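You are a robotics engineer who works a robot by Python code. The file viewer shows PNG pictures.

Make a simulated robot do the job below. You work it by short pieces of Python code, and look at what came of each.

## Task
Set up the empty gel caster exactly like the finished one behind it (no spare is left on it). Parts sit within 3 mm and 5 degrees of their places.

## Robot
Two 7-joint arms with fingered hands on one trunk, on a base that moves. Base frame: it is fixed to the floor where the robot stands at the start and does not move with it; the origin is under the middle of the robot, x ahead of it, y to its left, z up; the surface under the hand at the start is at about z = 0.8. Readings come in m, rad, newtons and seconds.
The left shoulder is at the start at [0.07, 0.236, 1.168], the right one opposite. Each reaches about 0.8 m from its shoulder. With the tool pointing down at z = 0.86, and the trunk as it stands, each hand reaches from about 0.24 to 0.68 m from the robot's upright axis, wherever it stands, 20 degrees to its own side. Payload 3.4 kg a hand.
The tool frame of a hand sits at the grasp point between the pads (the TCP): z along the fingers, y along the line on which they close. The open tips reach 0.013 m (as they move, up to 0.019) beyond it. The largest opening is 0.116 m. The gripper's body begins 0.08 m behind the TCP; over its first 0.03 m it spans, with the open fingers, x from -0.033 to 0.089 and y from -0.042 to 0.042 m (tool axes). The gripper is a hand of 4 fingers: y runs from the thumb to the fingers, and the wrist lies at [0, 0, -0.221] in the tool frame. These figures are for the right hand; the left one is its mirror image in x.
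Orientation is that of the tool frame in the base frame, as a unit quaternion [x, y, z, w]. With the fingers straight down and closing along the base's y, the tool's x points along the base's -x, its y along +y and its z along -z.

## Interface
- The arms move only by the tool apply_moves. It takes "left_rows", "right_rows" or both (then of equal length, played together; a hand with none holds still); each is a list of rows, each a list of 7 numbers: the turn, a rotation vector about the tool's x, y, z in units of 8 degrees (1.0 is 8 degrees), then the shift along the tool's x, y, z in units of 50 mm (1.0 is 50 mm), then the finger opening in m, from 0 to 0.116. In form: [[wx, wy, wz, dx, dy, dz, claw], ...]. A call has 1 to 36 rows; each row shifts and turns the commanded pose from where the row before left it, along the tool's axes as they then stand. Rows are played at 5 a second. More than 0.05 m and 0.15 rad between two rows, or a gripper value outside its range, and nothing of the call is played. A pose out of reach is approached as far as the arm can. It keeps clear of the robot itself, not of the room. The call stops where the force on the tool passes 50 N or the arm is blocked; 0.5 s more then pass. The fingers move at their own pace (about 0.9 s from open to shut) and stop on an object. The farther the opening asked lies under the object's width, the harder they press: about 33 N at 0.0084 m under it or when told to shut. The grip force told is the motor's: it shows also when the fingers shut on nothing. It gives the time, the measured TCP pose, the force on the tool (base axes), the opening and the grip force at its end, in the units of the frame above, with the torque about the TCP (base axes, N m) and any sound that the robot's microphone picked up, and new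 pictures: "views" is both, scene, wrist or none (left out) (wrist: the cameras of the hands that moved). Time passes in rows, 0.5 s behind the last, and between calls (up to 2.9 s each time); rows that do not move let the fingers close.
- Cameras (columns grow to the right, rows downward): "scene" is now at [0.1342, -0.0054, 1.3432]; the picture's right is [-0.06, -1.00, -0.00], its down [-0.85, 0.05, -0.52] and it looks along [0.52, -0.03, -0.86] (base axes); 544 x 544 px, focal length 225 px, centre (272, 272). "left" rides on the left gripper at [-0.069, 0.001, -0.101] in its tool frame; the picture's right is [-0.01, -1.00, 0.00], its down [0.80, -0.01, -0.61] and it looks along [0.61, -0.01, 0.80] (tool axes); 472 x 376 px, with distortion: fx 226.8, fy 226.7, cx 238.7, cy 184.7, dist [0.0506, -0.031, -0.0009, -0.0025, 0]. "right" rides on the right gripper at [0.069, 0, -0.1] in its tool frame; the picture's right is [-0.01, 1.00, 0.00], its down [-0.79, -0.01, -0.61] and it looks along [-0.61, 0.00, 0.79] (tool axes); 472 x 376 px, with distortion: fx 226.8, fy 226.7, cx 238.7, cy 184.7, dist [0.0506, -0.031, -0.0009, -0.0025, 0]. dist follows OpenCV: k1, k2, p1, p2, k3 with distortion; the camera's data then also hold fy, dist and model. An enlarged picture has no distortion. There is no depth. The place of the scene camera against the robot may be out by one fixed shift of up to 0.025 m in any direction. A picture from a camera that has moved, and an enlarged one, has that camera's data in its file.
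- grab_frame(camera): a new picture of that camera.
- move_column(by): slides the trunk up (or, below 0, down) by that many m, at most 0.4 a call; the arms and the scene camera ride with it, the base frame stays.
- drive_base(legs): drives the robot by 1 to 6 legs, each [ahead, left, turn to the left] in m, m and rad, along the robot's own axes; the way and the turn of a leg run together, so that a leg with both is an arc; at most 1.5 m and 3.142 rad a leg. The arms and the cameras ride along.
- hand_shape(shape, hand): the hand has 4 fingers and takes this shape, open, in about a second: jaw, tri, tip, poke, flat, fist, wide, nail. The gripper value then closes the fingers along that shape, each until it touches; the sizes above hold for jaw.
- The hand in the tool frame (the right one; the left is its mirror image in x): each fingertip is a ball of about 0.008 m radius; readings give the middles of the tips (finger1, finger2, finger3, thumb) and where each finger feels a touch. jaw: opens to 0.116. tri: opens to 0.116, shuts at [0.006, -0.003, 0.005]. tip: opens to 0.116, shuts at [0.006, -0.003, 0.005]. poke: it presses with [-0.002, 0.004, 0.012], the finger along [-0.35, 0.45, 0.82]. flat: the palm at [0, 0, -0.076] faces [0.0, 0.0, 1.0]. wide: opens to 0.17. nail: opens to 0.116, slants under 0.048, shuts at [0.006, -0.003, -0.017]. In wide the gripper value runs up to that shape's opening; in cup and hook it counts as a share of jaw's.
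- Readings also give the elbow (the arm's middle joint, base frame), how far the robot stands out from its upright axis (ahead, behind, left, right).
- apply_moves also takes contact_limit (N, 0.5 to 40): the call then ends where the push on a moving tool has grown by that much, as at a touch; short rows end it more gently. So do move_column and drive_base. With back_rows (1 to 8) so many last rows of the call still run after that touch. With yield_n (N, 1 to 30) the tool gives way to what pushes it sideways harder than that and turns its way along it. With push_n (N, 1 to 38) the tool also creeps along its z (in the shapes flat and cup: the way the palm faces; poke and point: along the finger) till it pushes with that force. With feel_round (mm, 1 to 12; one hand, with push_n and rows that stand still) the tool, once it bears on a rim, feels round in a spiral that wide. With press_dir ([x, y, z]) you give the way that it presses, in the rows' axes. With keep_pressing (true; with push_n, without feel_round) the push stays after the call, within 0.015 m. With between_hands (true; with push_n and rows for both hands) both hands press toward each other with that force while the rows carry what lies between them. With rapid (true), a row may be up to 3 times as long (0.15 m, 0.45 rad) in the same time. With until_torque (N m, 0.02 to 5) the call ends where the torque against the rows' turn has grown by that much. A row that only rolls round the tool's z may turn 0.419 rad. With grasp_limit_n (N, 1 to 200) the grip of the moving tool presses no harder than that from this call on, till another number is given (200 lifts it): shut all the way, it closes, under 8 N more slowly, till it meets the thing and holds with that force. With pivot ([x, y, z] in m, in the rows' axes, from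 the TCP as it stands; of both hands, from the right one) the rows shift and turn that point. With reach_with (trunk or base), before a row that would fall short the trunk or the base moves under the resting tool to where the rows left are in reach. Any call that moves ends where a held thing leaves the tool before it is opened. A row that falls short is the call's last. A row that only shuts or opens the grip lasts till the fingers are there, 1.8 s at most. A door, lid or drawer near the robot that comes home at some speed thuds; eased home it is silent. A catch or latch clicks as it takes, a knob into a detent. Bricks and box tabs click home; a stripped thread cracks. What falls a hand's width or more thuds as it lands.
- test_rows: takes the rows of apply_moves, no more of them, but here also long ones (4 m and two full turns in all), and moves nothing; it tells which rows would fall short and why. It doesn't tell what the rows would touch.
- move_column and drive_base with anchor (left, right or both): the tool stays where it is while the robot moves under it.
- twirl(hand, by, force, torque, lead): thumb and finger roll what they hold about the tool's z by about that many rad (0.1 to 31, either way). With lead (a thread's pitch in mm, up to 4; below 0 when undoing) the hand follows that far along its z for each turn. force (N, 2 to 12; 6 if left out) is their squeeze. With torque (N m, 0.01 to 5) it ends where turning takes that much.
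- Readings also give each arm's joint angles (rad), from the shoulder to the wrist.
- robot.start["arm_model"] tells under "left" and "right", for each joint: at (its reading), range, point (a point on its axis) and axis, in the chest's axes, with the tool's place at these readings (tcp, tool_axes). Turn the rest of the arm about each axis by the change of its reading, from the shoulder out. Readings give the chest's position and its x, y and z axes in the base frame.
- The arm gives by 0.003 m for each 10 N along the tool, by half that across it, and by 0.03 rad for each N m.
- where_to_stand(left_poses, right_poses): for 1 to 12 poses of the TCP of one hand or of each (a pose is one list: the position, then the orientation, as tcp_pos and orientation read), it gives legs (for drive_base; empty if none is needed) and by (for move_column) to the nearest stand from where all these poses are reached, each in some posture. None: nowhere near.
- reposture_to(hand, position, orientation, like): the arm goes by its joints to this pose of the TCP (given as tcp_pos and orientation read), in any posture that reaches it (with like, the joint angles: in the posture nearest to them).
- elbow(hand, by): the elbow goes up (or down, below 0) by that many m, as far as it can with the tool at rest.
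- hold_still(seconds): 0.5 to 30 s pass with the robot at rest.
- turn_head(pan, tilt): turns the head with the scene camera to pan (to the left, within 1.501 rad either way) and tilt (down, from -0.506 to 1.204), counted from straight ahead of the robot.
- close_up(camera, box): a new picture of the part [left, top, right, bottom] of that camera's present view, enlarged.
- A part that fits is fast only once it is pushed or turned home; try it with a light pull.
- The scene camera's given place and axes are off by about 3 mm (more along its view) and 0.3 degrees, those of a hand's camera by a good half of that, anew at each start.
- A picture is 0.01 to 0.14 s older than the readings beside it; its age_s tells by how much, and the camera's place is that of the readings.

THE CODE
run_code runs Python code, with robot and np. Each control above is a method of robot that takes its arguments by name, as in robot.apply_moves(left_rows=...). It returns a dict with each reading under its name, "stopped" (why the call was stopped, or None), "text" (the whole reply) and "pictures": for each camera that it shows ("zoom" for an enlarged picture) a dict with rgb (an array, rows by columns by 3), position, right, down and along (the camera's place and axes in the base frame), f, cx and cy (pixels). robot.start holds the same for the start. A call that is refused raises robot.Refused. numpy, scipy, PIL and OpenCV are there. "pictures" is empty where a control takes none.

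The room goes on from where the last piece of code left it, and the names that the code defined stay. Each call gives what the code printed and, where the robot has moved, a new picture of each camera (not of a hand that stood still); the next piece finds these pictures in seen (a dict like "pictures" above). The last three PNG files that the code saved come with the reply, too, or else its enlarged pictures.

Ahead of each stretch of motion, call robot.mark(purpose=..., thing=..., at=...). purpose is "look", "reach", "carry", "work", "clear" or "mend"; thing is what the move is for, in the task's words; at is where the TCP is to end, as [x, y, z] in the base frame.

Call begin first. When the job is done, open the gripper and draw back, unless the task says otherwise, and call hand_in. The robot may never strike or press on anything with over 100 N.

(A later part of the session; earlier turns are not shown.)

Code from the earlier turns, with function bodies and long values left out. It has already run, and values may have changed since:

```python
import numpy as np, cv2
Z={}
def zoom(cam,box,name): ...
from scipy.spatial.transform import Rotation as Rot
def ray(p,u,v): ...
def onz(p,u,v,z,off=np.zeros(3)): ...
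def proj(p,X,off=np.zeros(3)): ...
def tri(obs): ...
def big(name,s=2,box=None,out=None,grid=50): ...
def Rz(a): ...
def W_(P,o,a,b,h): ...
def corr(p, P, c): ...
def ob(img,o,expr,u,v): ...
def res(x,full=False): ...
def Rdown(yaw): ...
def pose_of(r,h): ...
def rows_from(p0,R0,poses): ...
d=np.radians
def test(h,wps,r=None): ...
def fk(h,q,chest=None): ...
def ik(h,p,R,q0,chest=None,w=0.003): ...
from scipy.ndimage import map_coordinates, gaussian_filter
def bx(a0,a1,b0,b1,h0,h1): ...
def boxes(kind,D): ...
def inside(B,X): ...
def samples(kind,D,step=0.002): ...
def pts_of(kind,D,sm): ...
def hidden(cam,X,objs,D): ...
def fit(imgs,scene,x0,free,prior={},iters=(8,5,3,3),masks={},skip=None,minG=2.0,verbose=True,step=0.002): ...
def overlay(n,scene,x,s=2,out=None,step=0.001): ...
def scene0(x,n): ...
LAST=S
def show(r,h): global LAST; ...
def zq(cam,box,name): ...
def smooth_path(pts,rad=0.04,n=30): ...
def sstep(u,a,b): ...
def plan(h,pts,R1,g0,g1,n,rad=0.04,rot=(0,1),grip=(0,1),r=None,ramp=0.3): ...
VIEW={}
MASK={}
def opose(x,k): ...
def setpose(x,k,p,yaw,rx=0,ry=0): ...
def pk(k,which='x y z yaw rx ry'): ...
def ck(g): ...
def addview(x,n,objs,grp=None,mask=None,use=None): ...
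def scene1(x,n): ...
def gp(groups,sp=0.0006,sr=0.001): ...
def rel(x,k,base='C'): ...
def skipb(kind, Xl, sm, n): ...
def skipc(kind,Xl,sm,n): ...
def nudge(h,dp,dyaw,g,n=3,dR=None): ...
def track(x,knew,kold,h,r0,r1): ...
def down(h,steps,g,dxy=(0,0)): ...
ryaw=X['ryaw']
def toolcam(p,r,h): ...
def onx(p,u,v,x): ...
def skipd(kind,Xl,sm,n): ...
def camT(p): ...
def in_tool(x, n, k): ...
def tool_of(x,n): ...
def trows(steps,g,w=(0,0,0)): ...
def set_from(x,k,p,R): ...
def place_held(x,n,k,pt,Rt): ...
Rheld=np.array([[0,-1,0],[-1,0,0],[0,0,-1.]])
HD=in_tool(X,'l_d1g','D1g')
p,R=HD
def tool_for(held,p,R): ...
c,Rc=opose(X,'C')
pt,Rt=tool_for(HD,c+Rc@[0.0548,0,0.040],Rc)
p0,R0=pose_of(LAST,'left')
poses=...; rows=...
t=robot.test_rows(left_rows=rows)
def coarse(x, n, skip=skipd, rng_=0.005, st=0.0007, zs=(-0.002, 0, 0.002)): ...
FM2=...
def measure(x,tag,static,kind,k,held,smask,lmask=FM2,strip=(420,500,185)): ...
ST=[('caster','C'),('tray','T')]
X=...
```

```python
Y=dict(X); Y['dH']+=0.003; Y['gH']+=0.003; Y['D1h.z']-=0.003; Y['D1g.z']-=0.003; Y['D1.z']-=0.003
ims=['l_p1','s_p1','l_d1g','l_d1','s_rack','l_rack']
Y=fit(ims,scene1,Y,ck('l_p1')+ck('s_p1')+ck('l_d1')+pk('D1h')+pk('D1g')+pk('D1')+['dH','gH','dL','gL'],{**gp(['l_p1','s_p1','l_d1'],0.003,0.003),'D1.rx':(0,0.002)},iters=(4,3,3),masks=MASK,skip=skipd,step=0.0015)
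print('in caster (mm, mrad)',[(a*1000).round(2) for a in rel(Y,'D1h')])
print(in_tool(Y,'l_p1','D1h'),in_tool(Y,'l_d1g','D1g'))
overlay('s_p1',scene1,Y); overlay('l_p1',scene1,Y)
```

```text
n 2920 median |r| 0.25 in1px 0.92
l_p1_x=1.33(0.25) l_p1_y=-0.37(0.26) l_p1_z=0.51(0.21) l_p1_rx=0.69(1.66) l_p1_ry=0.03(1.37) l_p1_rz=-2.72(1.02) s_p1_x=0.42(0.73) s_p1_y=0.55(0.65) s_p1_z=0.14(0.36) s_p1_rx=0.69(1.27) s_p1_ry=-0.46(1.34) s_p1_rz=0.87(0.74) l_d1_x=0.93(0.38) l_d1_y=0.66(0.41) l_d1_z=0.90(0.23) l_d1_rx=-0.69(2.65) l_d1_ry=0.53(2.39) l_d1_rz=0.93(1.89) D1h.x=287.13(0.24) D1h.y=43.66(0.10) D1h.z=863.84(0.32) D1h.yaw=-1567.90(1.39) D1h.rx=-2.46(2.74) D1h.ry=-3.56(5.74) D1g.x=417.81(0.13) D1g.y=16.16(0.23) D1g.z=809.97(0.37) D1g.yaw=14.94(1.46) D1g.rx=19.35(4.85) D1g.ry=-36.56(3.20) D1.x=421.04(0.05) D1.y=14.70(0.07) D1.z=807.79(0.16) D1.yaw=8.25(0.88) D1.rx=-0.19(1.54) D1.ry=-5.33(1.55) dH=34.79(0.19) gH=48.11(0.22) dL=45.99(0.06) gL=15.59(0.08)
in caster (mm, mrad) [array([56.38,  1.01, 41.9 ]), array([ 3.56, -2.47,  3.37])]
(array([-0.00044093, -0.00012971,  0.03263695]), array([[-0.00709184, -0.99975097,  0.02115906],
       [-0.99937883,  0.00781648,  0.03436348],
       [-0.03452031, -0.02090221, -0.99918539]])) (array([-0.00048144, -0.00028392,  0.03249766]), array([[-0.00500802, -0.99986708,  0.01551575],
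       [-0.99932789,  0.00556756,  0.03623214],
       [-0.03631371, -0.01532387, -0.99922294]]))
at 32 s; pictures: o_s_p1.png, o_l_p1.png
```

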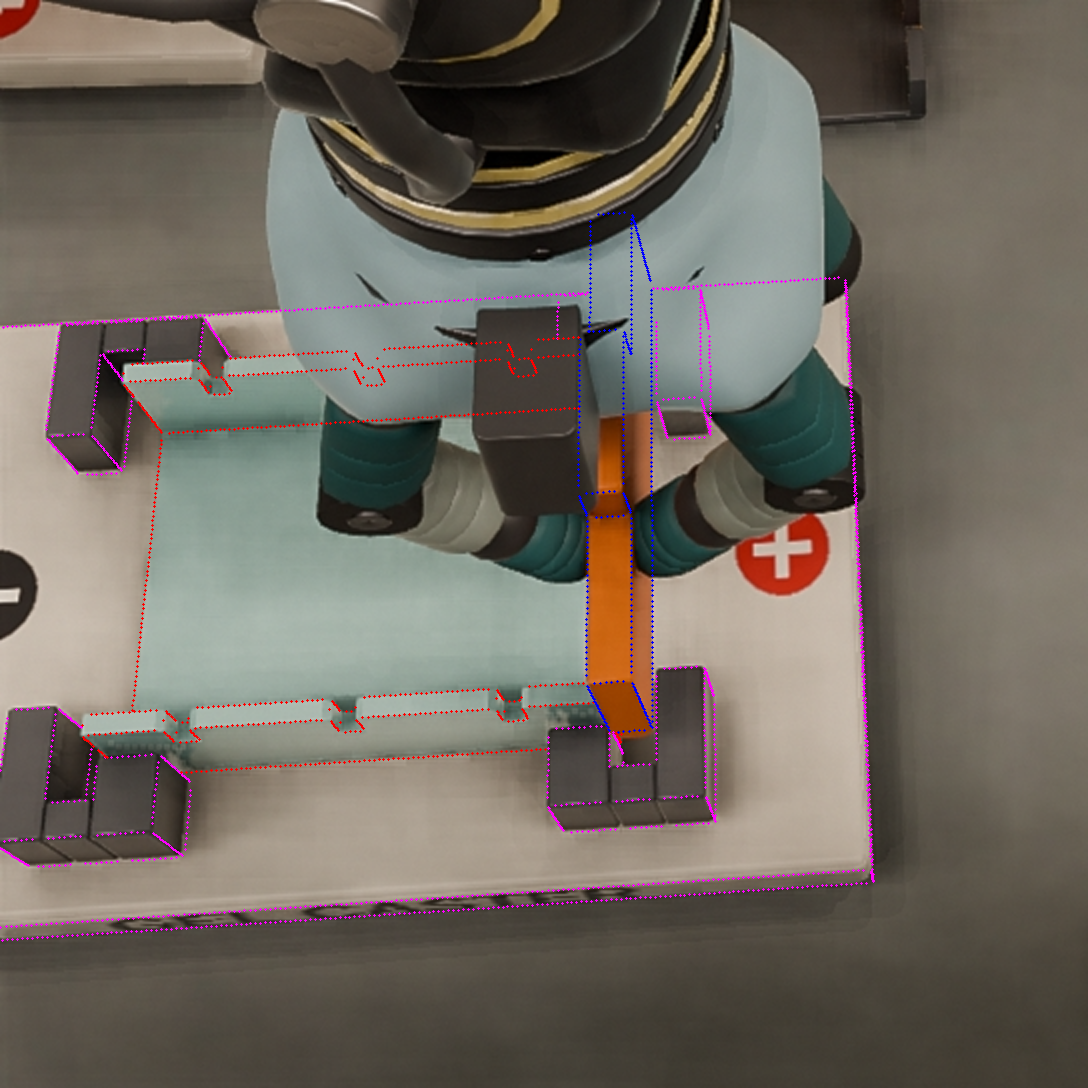

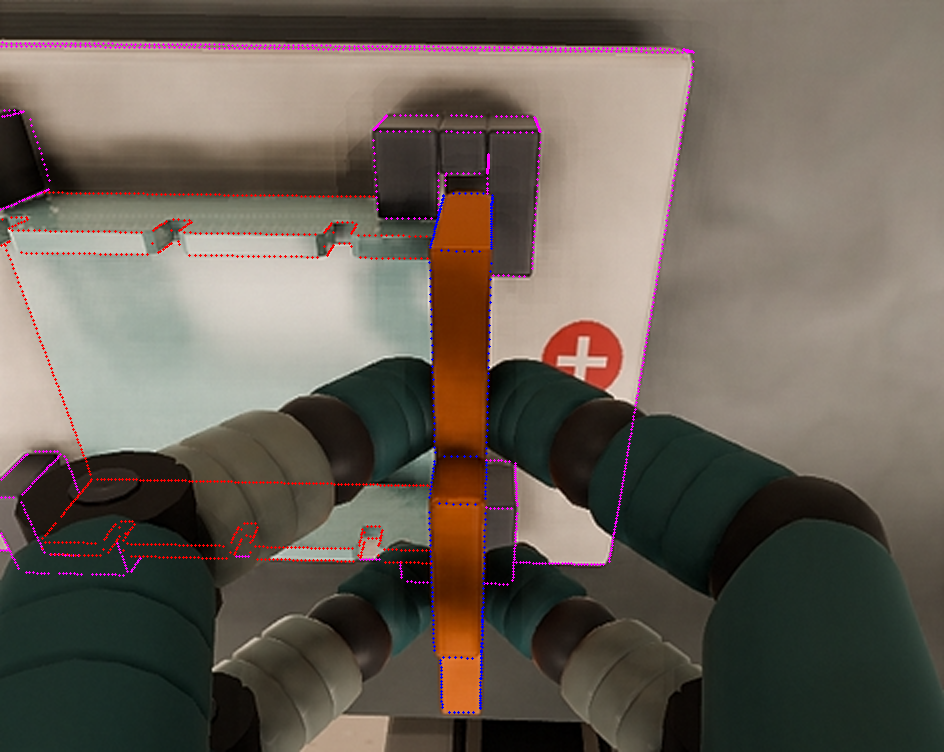

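```python
for roll in (0.008,0.015,0.022):
    Y=dict(X); Y['dH']+=0.0025; Y['gH']+=0.0025; Y['D1h.z']-=0.0025; Y['D1h.ry']=roll; Y['D1h.x']-=0.0006
    Y=fit(['l_p1','s_p1'],scene1,Y,ck('l_p1')+ck('s_p1')+pk('D1h','x y z yaw rx')+['dH','gH'],gp(['l_p1','s_p1'],0.003,0.003),iters=(3,3),masks=MASK,skip=skipd,step=0.001)
    print(roll,'in caster (mm, mrad)',[(a*1000).round(2) for a in rel(Y,'D1h')])
    if roll==0.015: Yb=Y
overlay('s_p1',scene1,Yb); overlay('l_p1',scene1,Yb)
zq('scene',[232,325,256,349],'s_tmp'); big('s_tmp')
```

```text
n 2537 median |r| 0.27 in1px 0.92
l_p1_x=1.27(0.21) l_p1_y=-0.36(0.21) l_p1_z=0.38(0.17) l_p1_rx=0.99(1.32) l_p1_ry=1.05(1.11) l_p1_rz=-3.97(0.80) s_p1_x=0.87(0.63) s_p1_y=0.57(0.55) s_p1_z=0.32(0.30) s_p1_rx=0.60(1.07) s_p1_ry=-1.28(1.16) s_p1_rz=1.21(0.62) D1h.x=286.69(0.09) D1h.y=43.64(0.08) D1h.z=860.16(0.64) D1h.yaw=-1566.31(1.05) D1h.rx=-1.59(2.17) dH=38.26(0.67) gH=51.93(0.69)
0.008 in caster (mm, mrad) [array([56.4 ,  0.57, 38.22]), array([-8.  , -1.57,  4.96])]
n 2538 median |r| 0.27 in1px 0.92
l_p1_x=1.27(0.21) l_p1_y=-0.35(0.20) l_p1_z=0.38(0.16) l_p1_rx=1.03(1.26) l_p1_ry=1.02(1.11) l_p1_rz=-4.00(0.80) s_p1_x=0.87(0.63) s_p1_y=0.61(0.54) s_p1_z=0.32(0.30) s_p1_rx=0.67(1.06) s_p1_ry=-1.28(1.15) s_p1_rz=1.21(0.62) D1h.x=286.58(0.09) D1h.y=43.64(0.08) D1h.z=860.04(0.65) D1h.yaw=-1566.30(1.04) D1h.rx=-1.60(2.18) dH=38.22(0.68) gH=51.92(0.70)
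0.015 in caster (mm, mrad) [array([56.4 ,  0.46, 38.11]), array([-15.  ,  -1.57,   4.97])]
n 2545 median |r| 0.27 in1px 0.92
l_p1_x=1.28(0.21) l_p1_y=-0.42(0.20) l_p1_z=0.35(0.16) l_p1_rx=0.57(1.26) l_p1_ry=1.05(1.11) l_p1_rz=-4.06(0.80) s_p1_x=0.93(0.63) s_p1_y=0.57(0.55) s_p1_z=0.34(0.30) s_p1_rx=0.58(1.07) s_p1_ry=-1.39(1.15) s_p1_rz=1.28(0.62) D1h.x=286.33(0.10) D1h.y=43.61(0.08) D1h.z=860.46(0.75) D1h.yaw=-1565.84(1.06) D1h.rx=-2.22(2.22) dH=37.62(0.79) gH=51.43(0.80)
0.022 in caster (mm, mrad) [array([56.43,  0.22, 38.52]), array([-22.  ,  -2.17,   5.43])]
at 32 s; pictures: o_s_p1.png, o_l_p1.png, b_s_tmp.png
```

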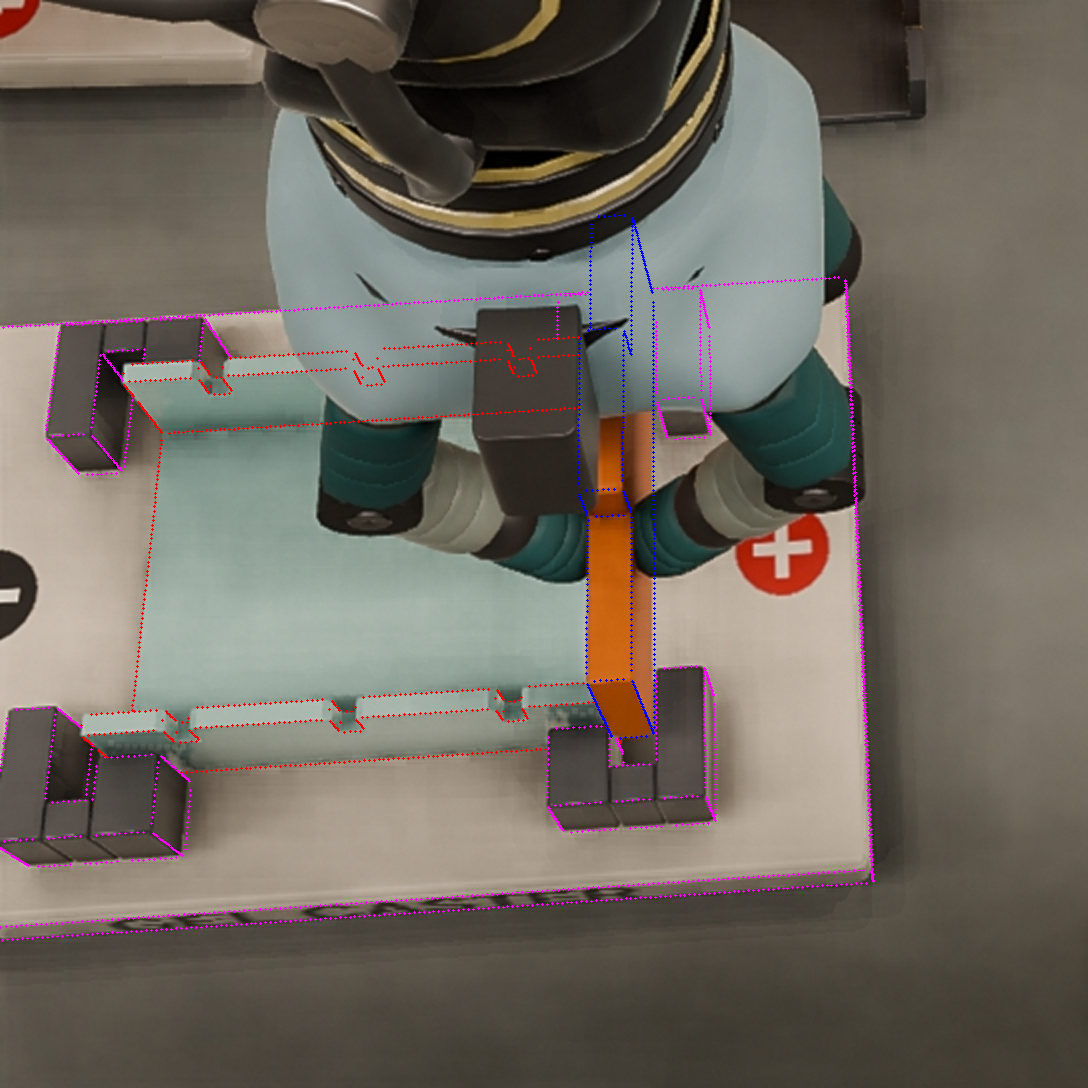

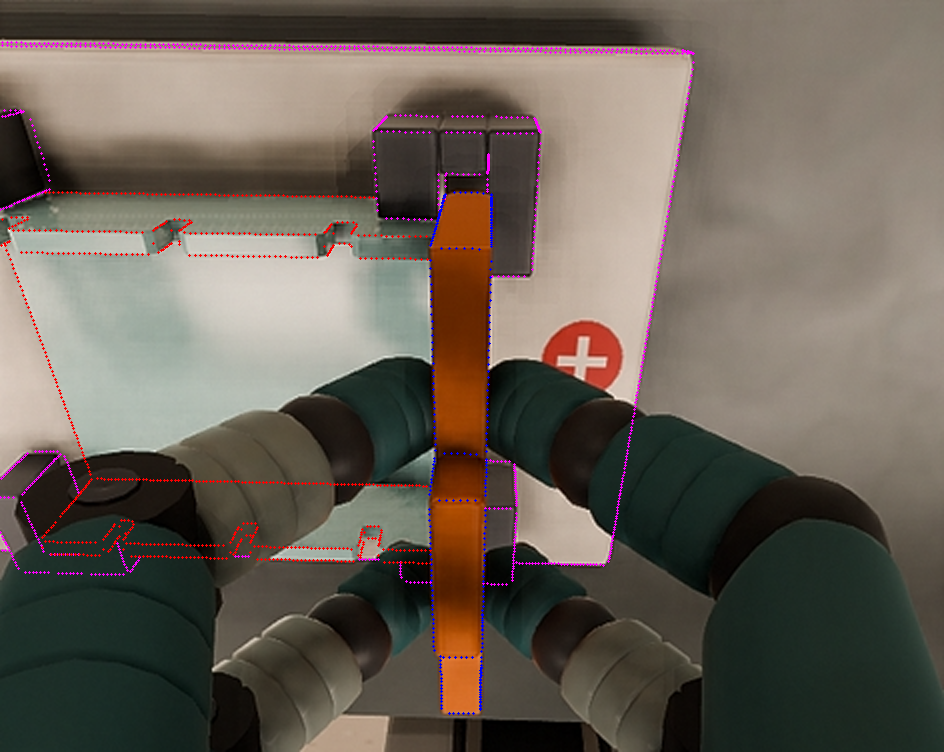

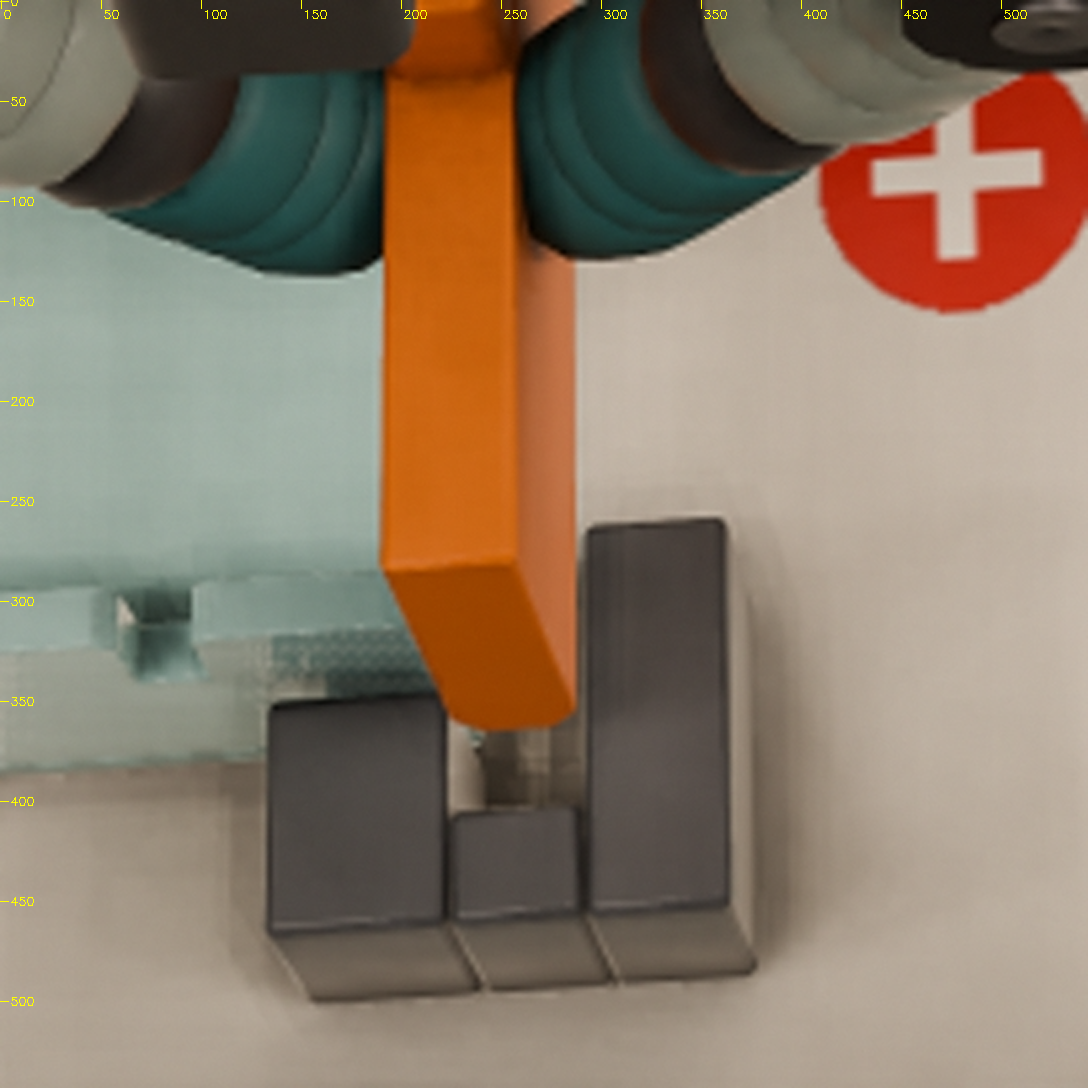

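```python
X=dict(Yb); X['D1h.ry']=0.012; X['dH']=0.0375; X['gH']=0.0512; X['D1h.z']+=0.0007
def insert_rows(x,n,k,target,steps,g,ncorr=2):
    # target: (a,b) of the held part's origin in the caster; rows in the tool's frame, from what the pictures show
    pT,RT=tool_of(x,n); held=in_tool(x,n,k); c,Rc=opose(x,'C'); pl,wl=rel(x,k); poses=[]; h=pl[2]
    yaw0=target[2] if len(target)>2 else 0
    for i,s in enumerate(steps):
        f=min(1,(i+1)/ncorr); h-=s/1000
        q=np.r_[pl[:2]+(np.array(target[:2])-pl[:2])*f,h]; Rl=Rot.from_rotvec(wl*(1-f)+np.array([0,0,yaw0])*f).as_matrix()
        poses.append((*tool_for(held,c+Rc@q,Rc@Rl),g))
    return rows_from(pT,RT,poses)
rows=insert_rows(X,'l_p1','D1h',(0.05475,0.0),[2.5,2.5]+[4]*6+[2.5]+[1.2]*6,0.0)
print(np.round(rows[:4],3))
P1=LAST
r=robot.apply_moves(left_rows=rows,contact_limit=3); show(r,'left')
zq('left',[90,0,390,245],'l_p2'); zq('scene',[185,275,285,375],'s_p2')
HD1=in_tool(X,'l_p1','D1h')
X=measure(X,'p2',ST,'dam','DP',HD1,[[(255,0),(870,0),(875,560),(740,570),(690,635),(650,630),(650,460),(610,460),(600,640),(480,620),(330,590),(315,400),(262,300)]])
```

```text
[[-0.006 -0.044  0.016  0.008  0.014  0.051  0.   ]
 [-0.006 -0.044  0.016  0.008  0.014  0.051  0.   ]
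 [ 0.     0.     0.    -0.    -0.003  0.08   0.   ]
 [ 0.     0.     0.    -0.    -0.003  0.08   0.   ]]
stopped: stopped in row 8 (left hand): the force on the tool changed by as much as was asked; the commanded pose now lies on the row's line, as far along as the tool got | t 34.5 
 pos [0.2855 0.0458 0.8783] yaw 89.65 z-axis [-0.0099  0.03   -0.9995]
  left_ft_force [-0.1, -1.4, -0.5]
  left_ft_torque [0.01, 0.01, 0.0]
  left_finger_gap 0.0052
  left_finger_force 14.3
  left_shape jaw
  left_fingertips [[-0.0188, 0.0087, 0.0045], [0.0192, 0.008, 0.0054], [0.019, -0.0103, 0.0046], [-0.0195, -0.0096, 0.0038]]
  left_touch [[-0.0192, 0.0038, 0.0036], [0.019, 0.0041, 0.0042], [0.0185, -0.0053, 0.0051], [-0.0186, -0.0046, 0.004]]
  left_joint angles [1.41, 0.501, -1.693, 2.258, -1.792, 1.536, 0.195]
  left_elbow [0.3191, 0.3437, 1.1246]
  left joints allow a turn about the tool's z of [3.142, -2.967]
  robot x, y, heading [-0.0009, 0.0036, 0.002]
  chest position [0.0029, -0.0008, 1.1692]
  stopped in row 8 (left hand) the force on the tool changed by as much as was asked; the commanded pose now lies on the row's line, as far along as the tool got
l_p2 coarse [-0.0015  0.0006 -0.002 ] 4.6
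hand cam only [array([54.2, -0.7, 20.5]), array([-11.2, -11.2,  -4.7])]
s_p2 coarse [-0.0001 -0.0001  0.    ] 4.37
n 1683 median |r| 0.33 in1px 0.84
l_p2_x=-0.62(0.27) l_p2_y=-1.03(0.26) l_p2_z=1.64(0.23) l_p2_rx=-7.14(1.94) l_p2_ry=-0.09(1.73) l_p2_rz=5.00(1.11) s_p2_x=0.40(0.77) s_p2_y=0.70(0.66) s_p2_z=0.19(0.38) s_p2_rx=0.89(1.29) s_p2_ry=-0.61(1.40) s_p2_rz=0.91(0.77) DP.x=285.49(0.22) DP.y=45.69(0.07) DP.z=841.97(0.28) DP.yaw=-1572.80(1.34) DP.rx=-9.07(2.32) DP.ry=9.05(5.45)
in caster (mm, mrad) [array([54.35, -0.63, 20.03]), array([-9.04, -9.08, -1.53])]
at 35 s; pictures: scene, left, o_l_p2.png, o_s_p2.png
```

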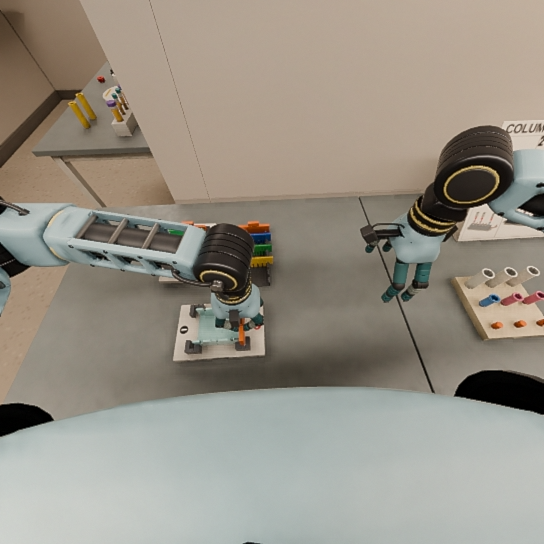

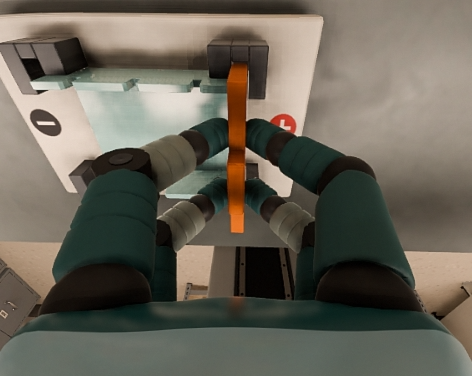

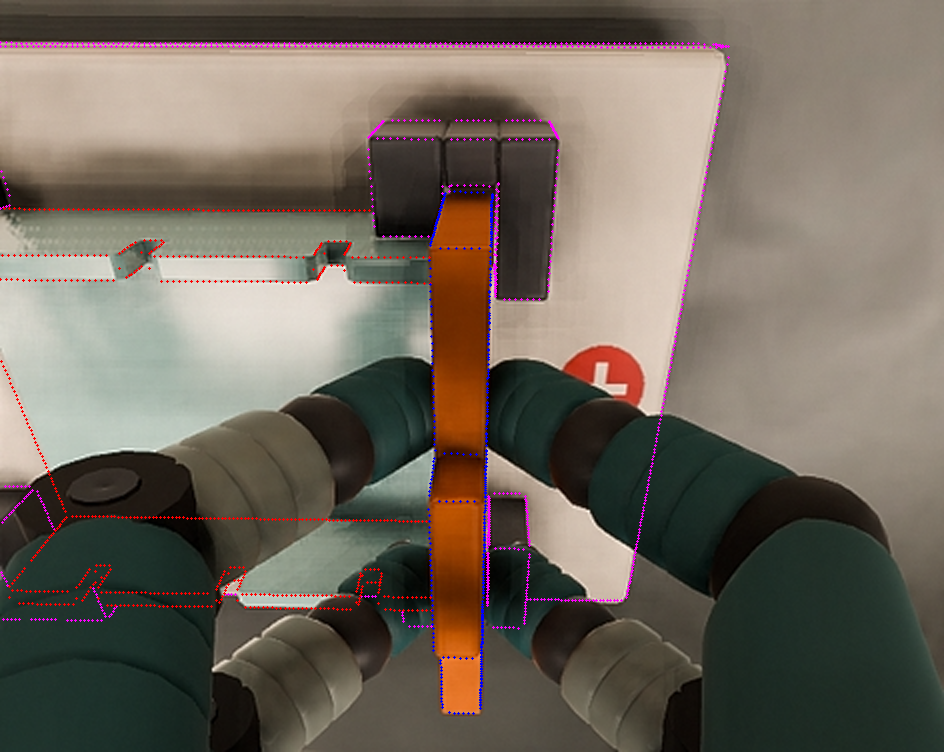

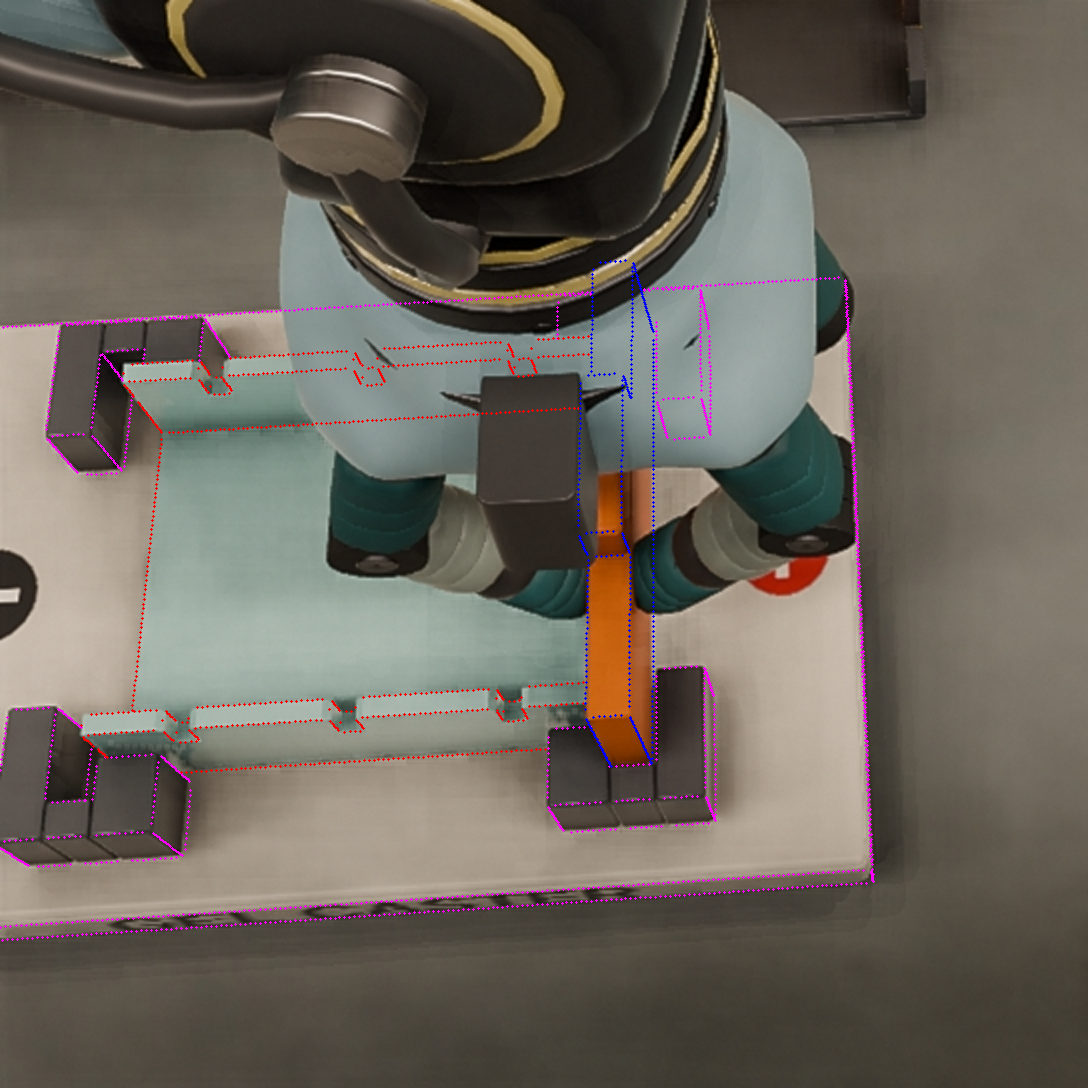

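```python
zq('left',[200,30,280,110],'l_tmp'); big('l_tmp')
zq('scene',[232,327,256,351],'s_tmp'); big('s_tmp')
r=robot.hold_still(seconds=1.0); print(r['left_mean force'],r['left_ft_torque'])
```

```text
[0.25, -0.22, -0.3] [0.01, -0.02, -0.01]
at 36 s; pictures: scene, b_l_tmp.png, b_s_tmp.png
```

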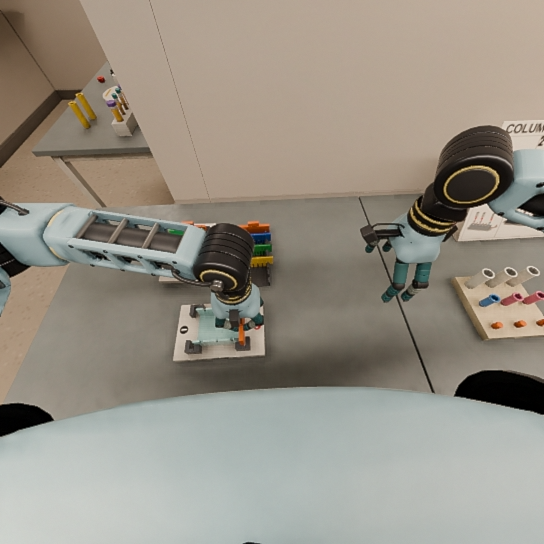

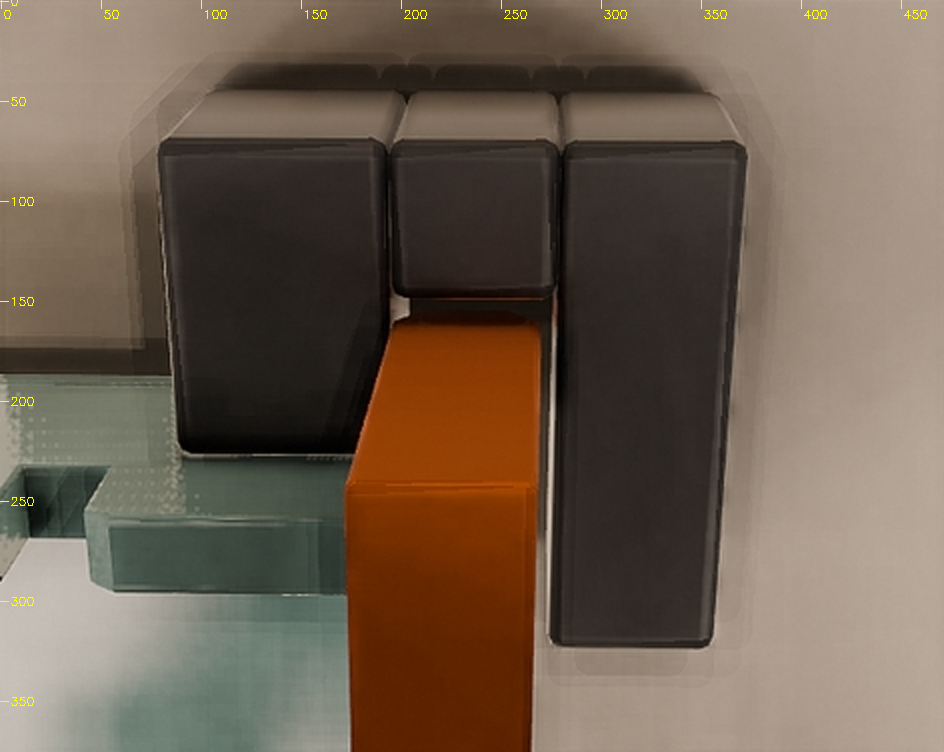

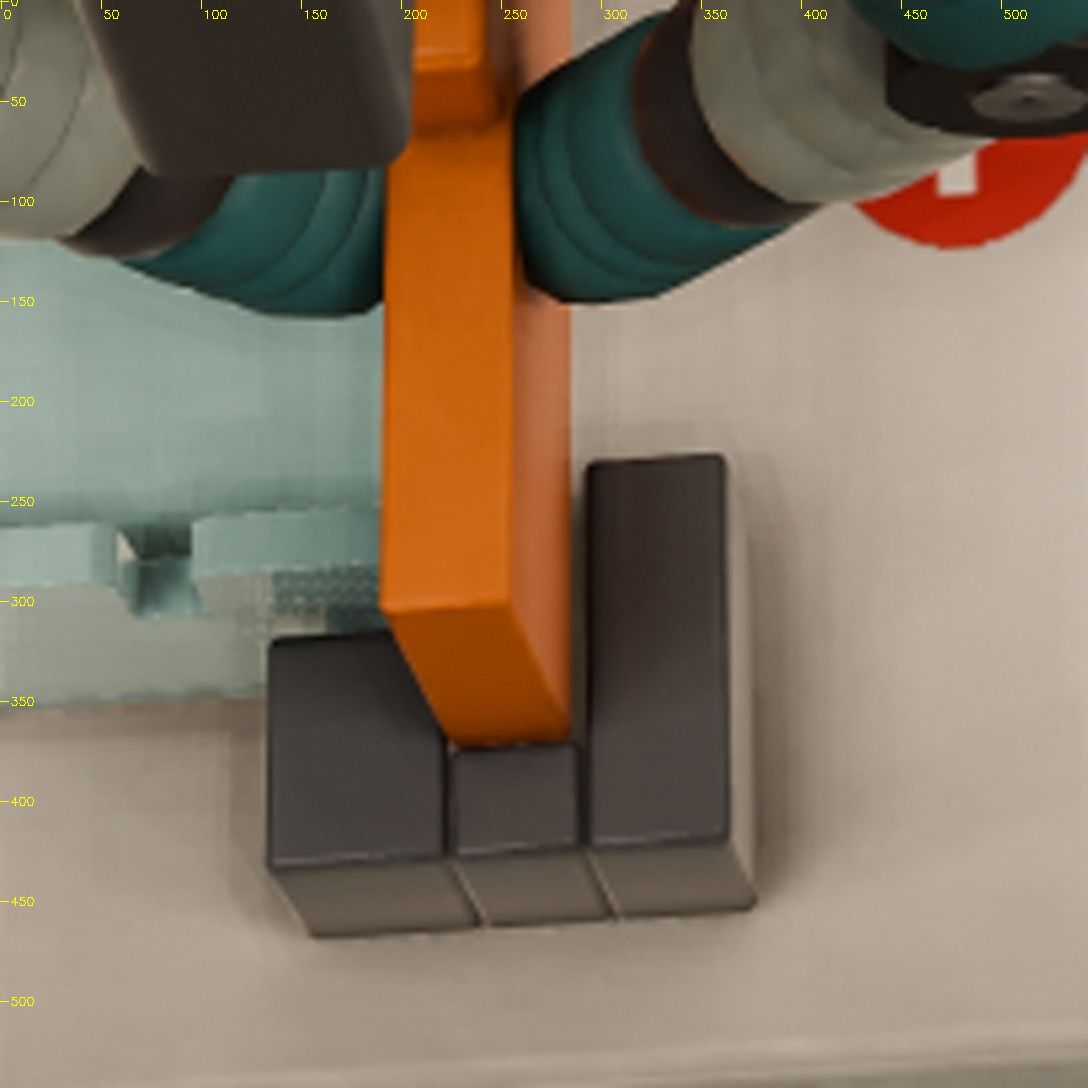

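```python
pl,wl=rel(X,'DP')
X['DP.ry']=0.003; X['DP.rx']=-0.007
rows=insert_rows(X,'l_p2','DP',(pl[0]+0.0005,pl[1]+0.0004),[1,2,3,3,3,2.5]+[1.2]*6,0.0,ncorr=1)
print(np.round(rows[:3],3))
r=robot.apply_moves(left_rows=rows,contact_limit=4); show(r,'left')
zq('left',[90,0,390,245],'l_p3'); zq('scene',[185,275,285,375],'s_p3')
X=measure(X,'p3',ST,'dam','DP',HD1,[[(255,0),(870,0),(875,600),(740,610),(690,660),(650,660),(650,510),(610,510),(600,670),(480,650),(330,620),(315,400),(262,300)]])
```

```text
[[-0.05  -0.021 -0.012 -0.006 -0.015  0.02   0.   ]
 [ 0.     0.     0.    -0.001 -0.001  0.04   0.   ]
 [ 0.     0.     0.    -0.001 -0.002  0.06   0.   ]]
stopped: stopped in row 12 (left hand): the force on the tool changed by as much as was asked; the commanded pose now lies on the row's line, as far along as the tool got | t 38.4 
 pos [0.2859 0.0446 0.858 ] yaw 89.54 z-axis [-0.0018  0.038  -0.9993]
  left_ft_force [0.5, 0.0, 1.2]
  left_ft_torque [-0.01, -0.03, 0.0]
  left_finger_gap 0.0061
  left_finger_force 13.6
  left_shape jaw
  left_fingertips [[-0.0188, 0.0087, 0.0045], [0.0192, 0.008, 0.0054], [0.019, -0.0103, 0.0046], [-0.0195, -0.0096, 0.0038]]
  left_touch [[-0.0187, 0.0039, 0.0041], [0.0193, 0.0036, 0.0039], [0.0186, -0.0051, 0.0038], [-0.0193, -0.0052, 0.0038]]
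  left_joint angles [1.382, 0.483, -1.735, 2.238, -1.852, 1.517, 0.202]
  left_elbow [0.3201, 0.3403, 1.1149]
  left joints allow a turn about the tool's z of [3.142, -2.967]
  robot x, y, heading [-0.0009, 0.0036, 0.002]
  chest position [0.0029, -0.0008, 1.1692]
  stopped in row 12 (left hand) the force on the tool changed by as much as was asked; the commanded pose now lies on the row's line, as far along as the tool got
l_p3 coarse [-0.0008 -0.0001 -0.002 ] 4.27
hand cam only [array([55.1, -0.8,  1.9]), array([-13.4,  -8.9,  -6.1])]
s_p3 coarse [-0.0001 -0.0001  0.    ] 4.34
n 1617 median |r| 0.35 in1px 0.86
l_p3_x=-0.72(0.25) l_p3_y=-1.19(0.21) l_p3_z=2.20(0.24) l_p3_rx=-5.92(1.91) l_p3_ry=6.81(1.81) l_p3_rz=5.55(1.19) s_p3_x=0.90(0.81) s_p3_y=0.72(0.66) s_p3_z=0.36(0.40) s_p3_rx=0.85(1.30) s_p3_ry=-1.46(1.48) s_p3_rz=1.43(0.80) DP.x=285.14(0.33) DP.y=44.70(0.10) DP.z=823.14(0.28) DP.yaw=-1573.46(1.41) DP.rx=-9.68(2.83) DP.ry=12.66(6.64)
in caster (mm, mrad) [array([55.34, -0.98,  1.2 ]), array([-12.65,  -9.7 ,  -2.18])]
at 38 s; pictures: scene, left, o_l_p3.png, o_s_p3.png
```

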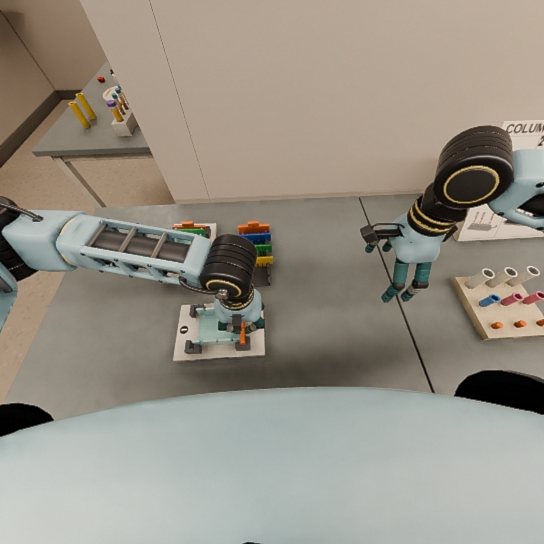

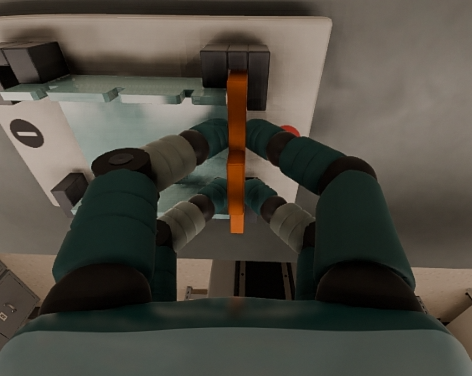

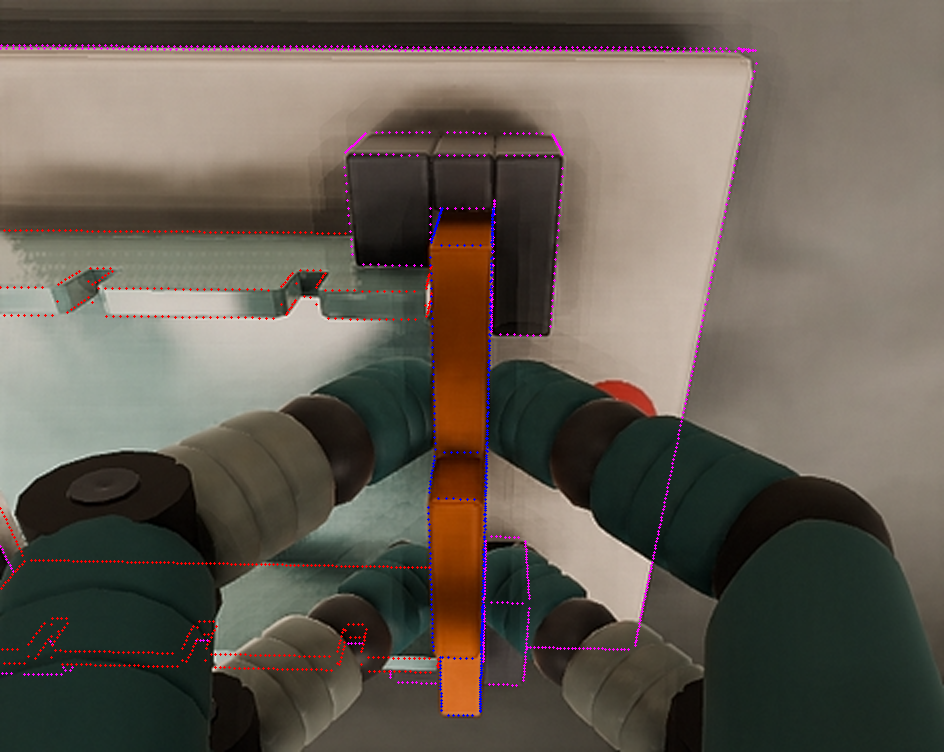

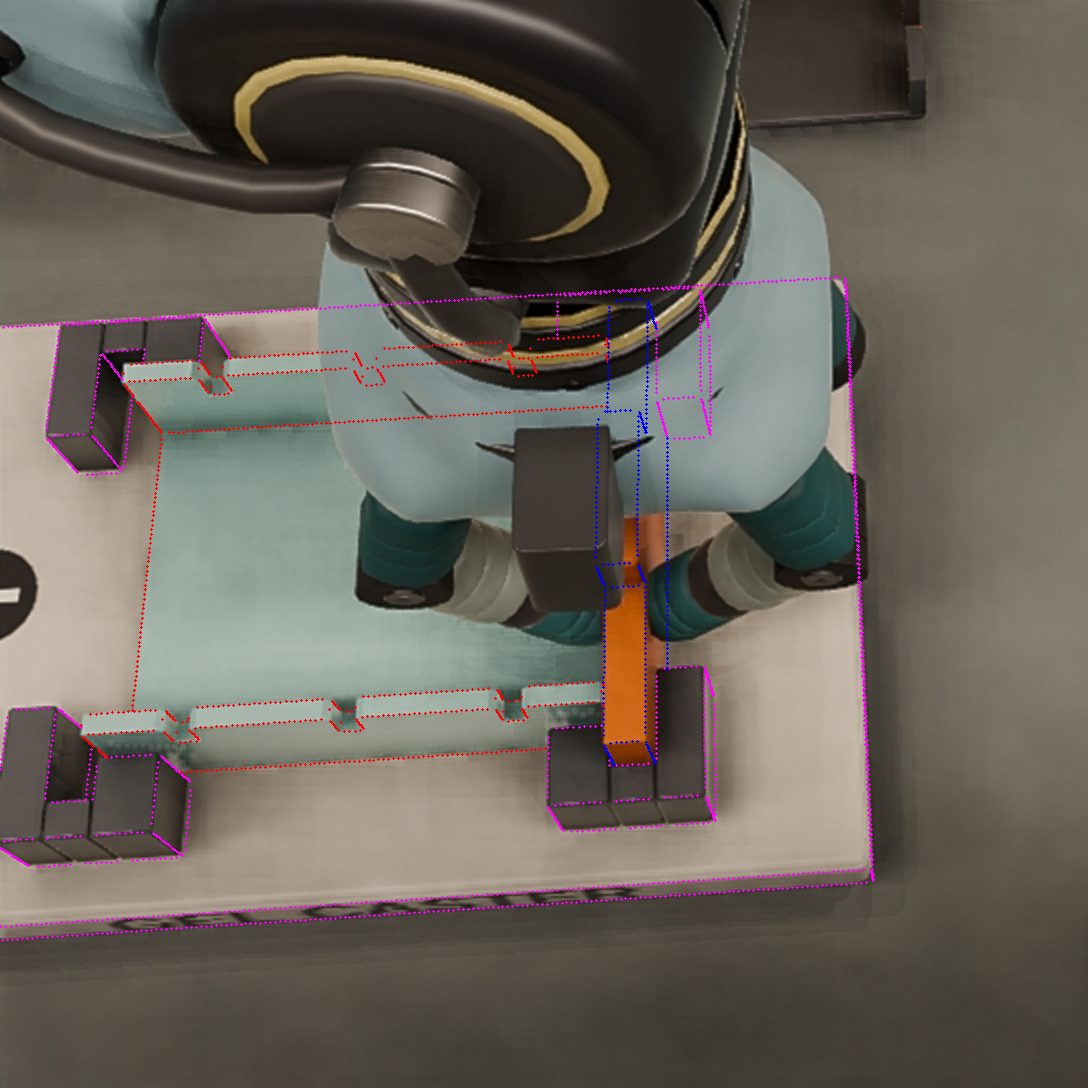

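```python
X['dH']=0.036; X['gH']=0.0496
p0,R0=pose_of(LAST,'left')
robot.mark(purpose='clear',thing='near orange dam',at=[float(p0[0]),float(p0[1]),0.885])
d2=np.array([X['d2x']+0.0008,X['d2y']])
rows,poses=plan('left',[[p0[0],p0[1],0.915],[d2[0],d2[1],0.915],[d2[0],d2[1],0.877]],Rdown(np.pi+ryaw),0.015,0.015,19,rad=[0.03,0.035],rot=(0.1,0.92),ramp=0.3)
print(np.array([q[0] for q in poses]).round(3)[:6])
t=robot.test_rows(left_rows=rows); print(t['text'])
ok='every row is in reach' in t['text'] and np.linalg.norm(np.array(rows)[:,:3],axis=1).max()*d(8)<0.15
if ok:
    r=robot.apply_moves(left_rows=[[0,0,0,0,0,0,0.015]]); show(r,'left')
    robot.mark(purpose='reach',thing='far orange dam',at=[float(d2[0]),float(d2[1]),0.840])
    r=robot.apply_moves(left_rows=rows); show(r,'left')
    zq('left',[130,0,350,200],'l_d2'); big('l_d2'); zq('scene',[165,280,275,390],'s_d1in')
```

```text
rows 19 max step mm 24.6 max turn rad 0.162
[[0.286 0.045 0.861]
 [0.286 0.045 0.871]
 [0.286 0.045 0.887]
 [0.292 0.044 0.906]
 [0.313 0.042 0.915]
 [0.337 0.04  0.915]]
every row is in reach
left fingertips at the last pose, as now bent (base frame): [[0.572, 0.035, 0.874], [0.573, -0.003, 0.873], [0.591, -0.003, 0.874], [0.591, 0.035, 0.874]]
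at 38 s; pictures: scene
```

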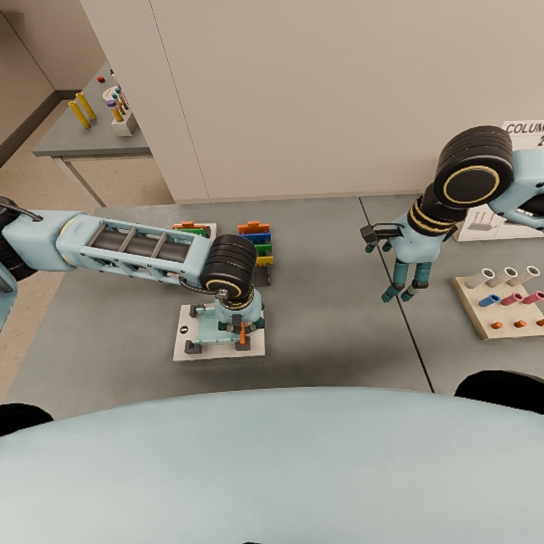

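```python
rows,poses=plan('left',[[p0[0],p0[1],0.915],[d2[0],d2[1],0.915],[d2[0],d2[1],0.877]],Rdown(np.pi+ryaw),0.015,0.015,21,rad=[0.03,0.035],rot=(0.1,0.94),ramp=0.3)
t=robot.test_rows(left_rows=rows); print(t['text'])
ok='every row is in reach' in t['text'] and np.linalg.norm(np.array(rows)[:,:3],axis=1).max()*d(8)<0.15
if ok:
    robot.mark(purpose='clear',thing='near orange dam',at=[float(p0[0]),float(p0[1]),float(p0[2])])
    r=robot.apply_moves(left_rows=[[0,0,0,0,0,0,0.015]]); show(r,'left')
    robot.mark(purpose='reach',thing='far orange dam',at=[float(d2[0]),float(d2[1]),0.840])
    r=robot.apply_moves(left_rows=rows); show(r,'left')
    zq('left',[130,0,350,200],'l_d2'); big('l_d2'); zq('scene',[165,280,275,390],'s_d1in'); big('s_d1in')
```

```text
rows 21 max step mm 22.3 max turn rad 0.143
every row is in reach
left fingertips at the last pose, as now bent (base frame): [[0.572, 0.035, 0.874], [0.573, -0.003, 0.873], [0.591, -0.003, 0.874], [0.591, 0.035, 0.874]]
stopped: None | t 39.9 
 pos [0.2859 0.0447 0.8576] yaw 89.54 z-axis [-0.0038  0.038  -0.9993]
  left_ft_force [0.2, 0.0, 0.8]
  left_mean force [0.13, -0.11, 0.65]
  left_ft_torque [-0.01, -0.02, 0.01]
  left_finger_gap 0.0153
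  left_finger_force 0.0
  left_shape jaw
  left_fingertips [[-0.0191, 0.015, 0.0038], [0.0187, 0.016, 0.0044], [0.0189, -0.0149, 0.0043], [-0.0192, -0.0152, 0.0046]]
  left_joint angles [1.381, 0.483, -1.737, 2.236, -1.852, 1.517, 0.202]
  left_elbow [0.3201, 0.3403, 1.1149]
  left joints allow a turn about the tool's z of [3.142, -2.967]
  robot x, y, heading [-0.0009, 0.0036, 0.002]
  chest position [0.0029, -0.0008, 1.1692]
stopped: None | t 44.4 
 pos [0.581  0.0165 0.8786] yaw -179.43 z-axis [-0.0028  0.0028 -1.    ]
  left_ft_force [1.1, -0.7, -0.6]
  left_ft_torque [0.03, 0.0, -0.01]
  left_finger_gap 0.0151
  left_finger_force 0.0
  left_shape jaw
  left_fingertips [[-0.0192, 0.0159, 0.0039], [0.0187, 0.016, 0.0044], [0.0189, -0.0149, 0.0043], [-0.0192, -0.0152, 0.0046]]
  left_joint angles [1.422, -0.014, -1.534, 0.744, -1.7, 1.491, 0.77]
  left_elbow [0.3388, 0.2048, 1.1265]
  left joints allow a turn about the tool's z of [3.665, -2.269]
  robot x, y, heading [-0.0009, 0.0036, 0.002]
  chest position [0.0029, -0.001, 1.1697]
at 44 s; pictures: scene, left, b_l_d2.png, b_s_d1in.png
```

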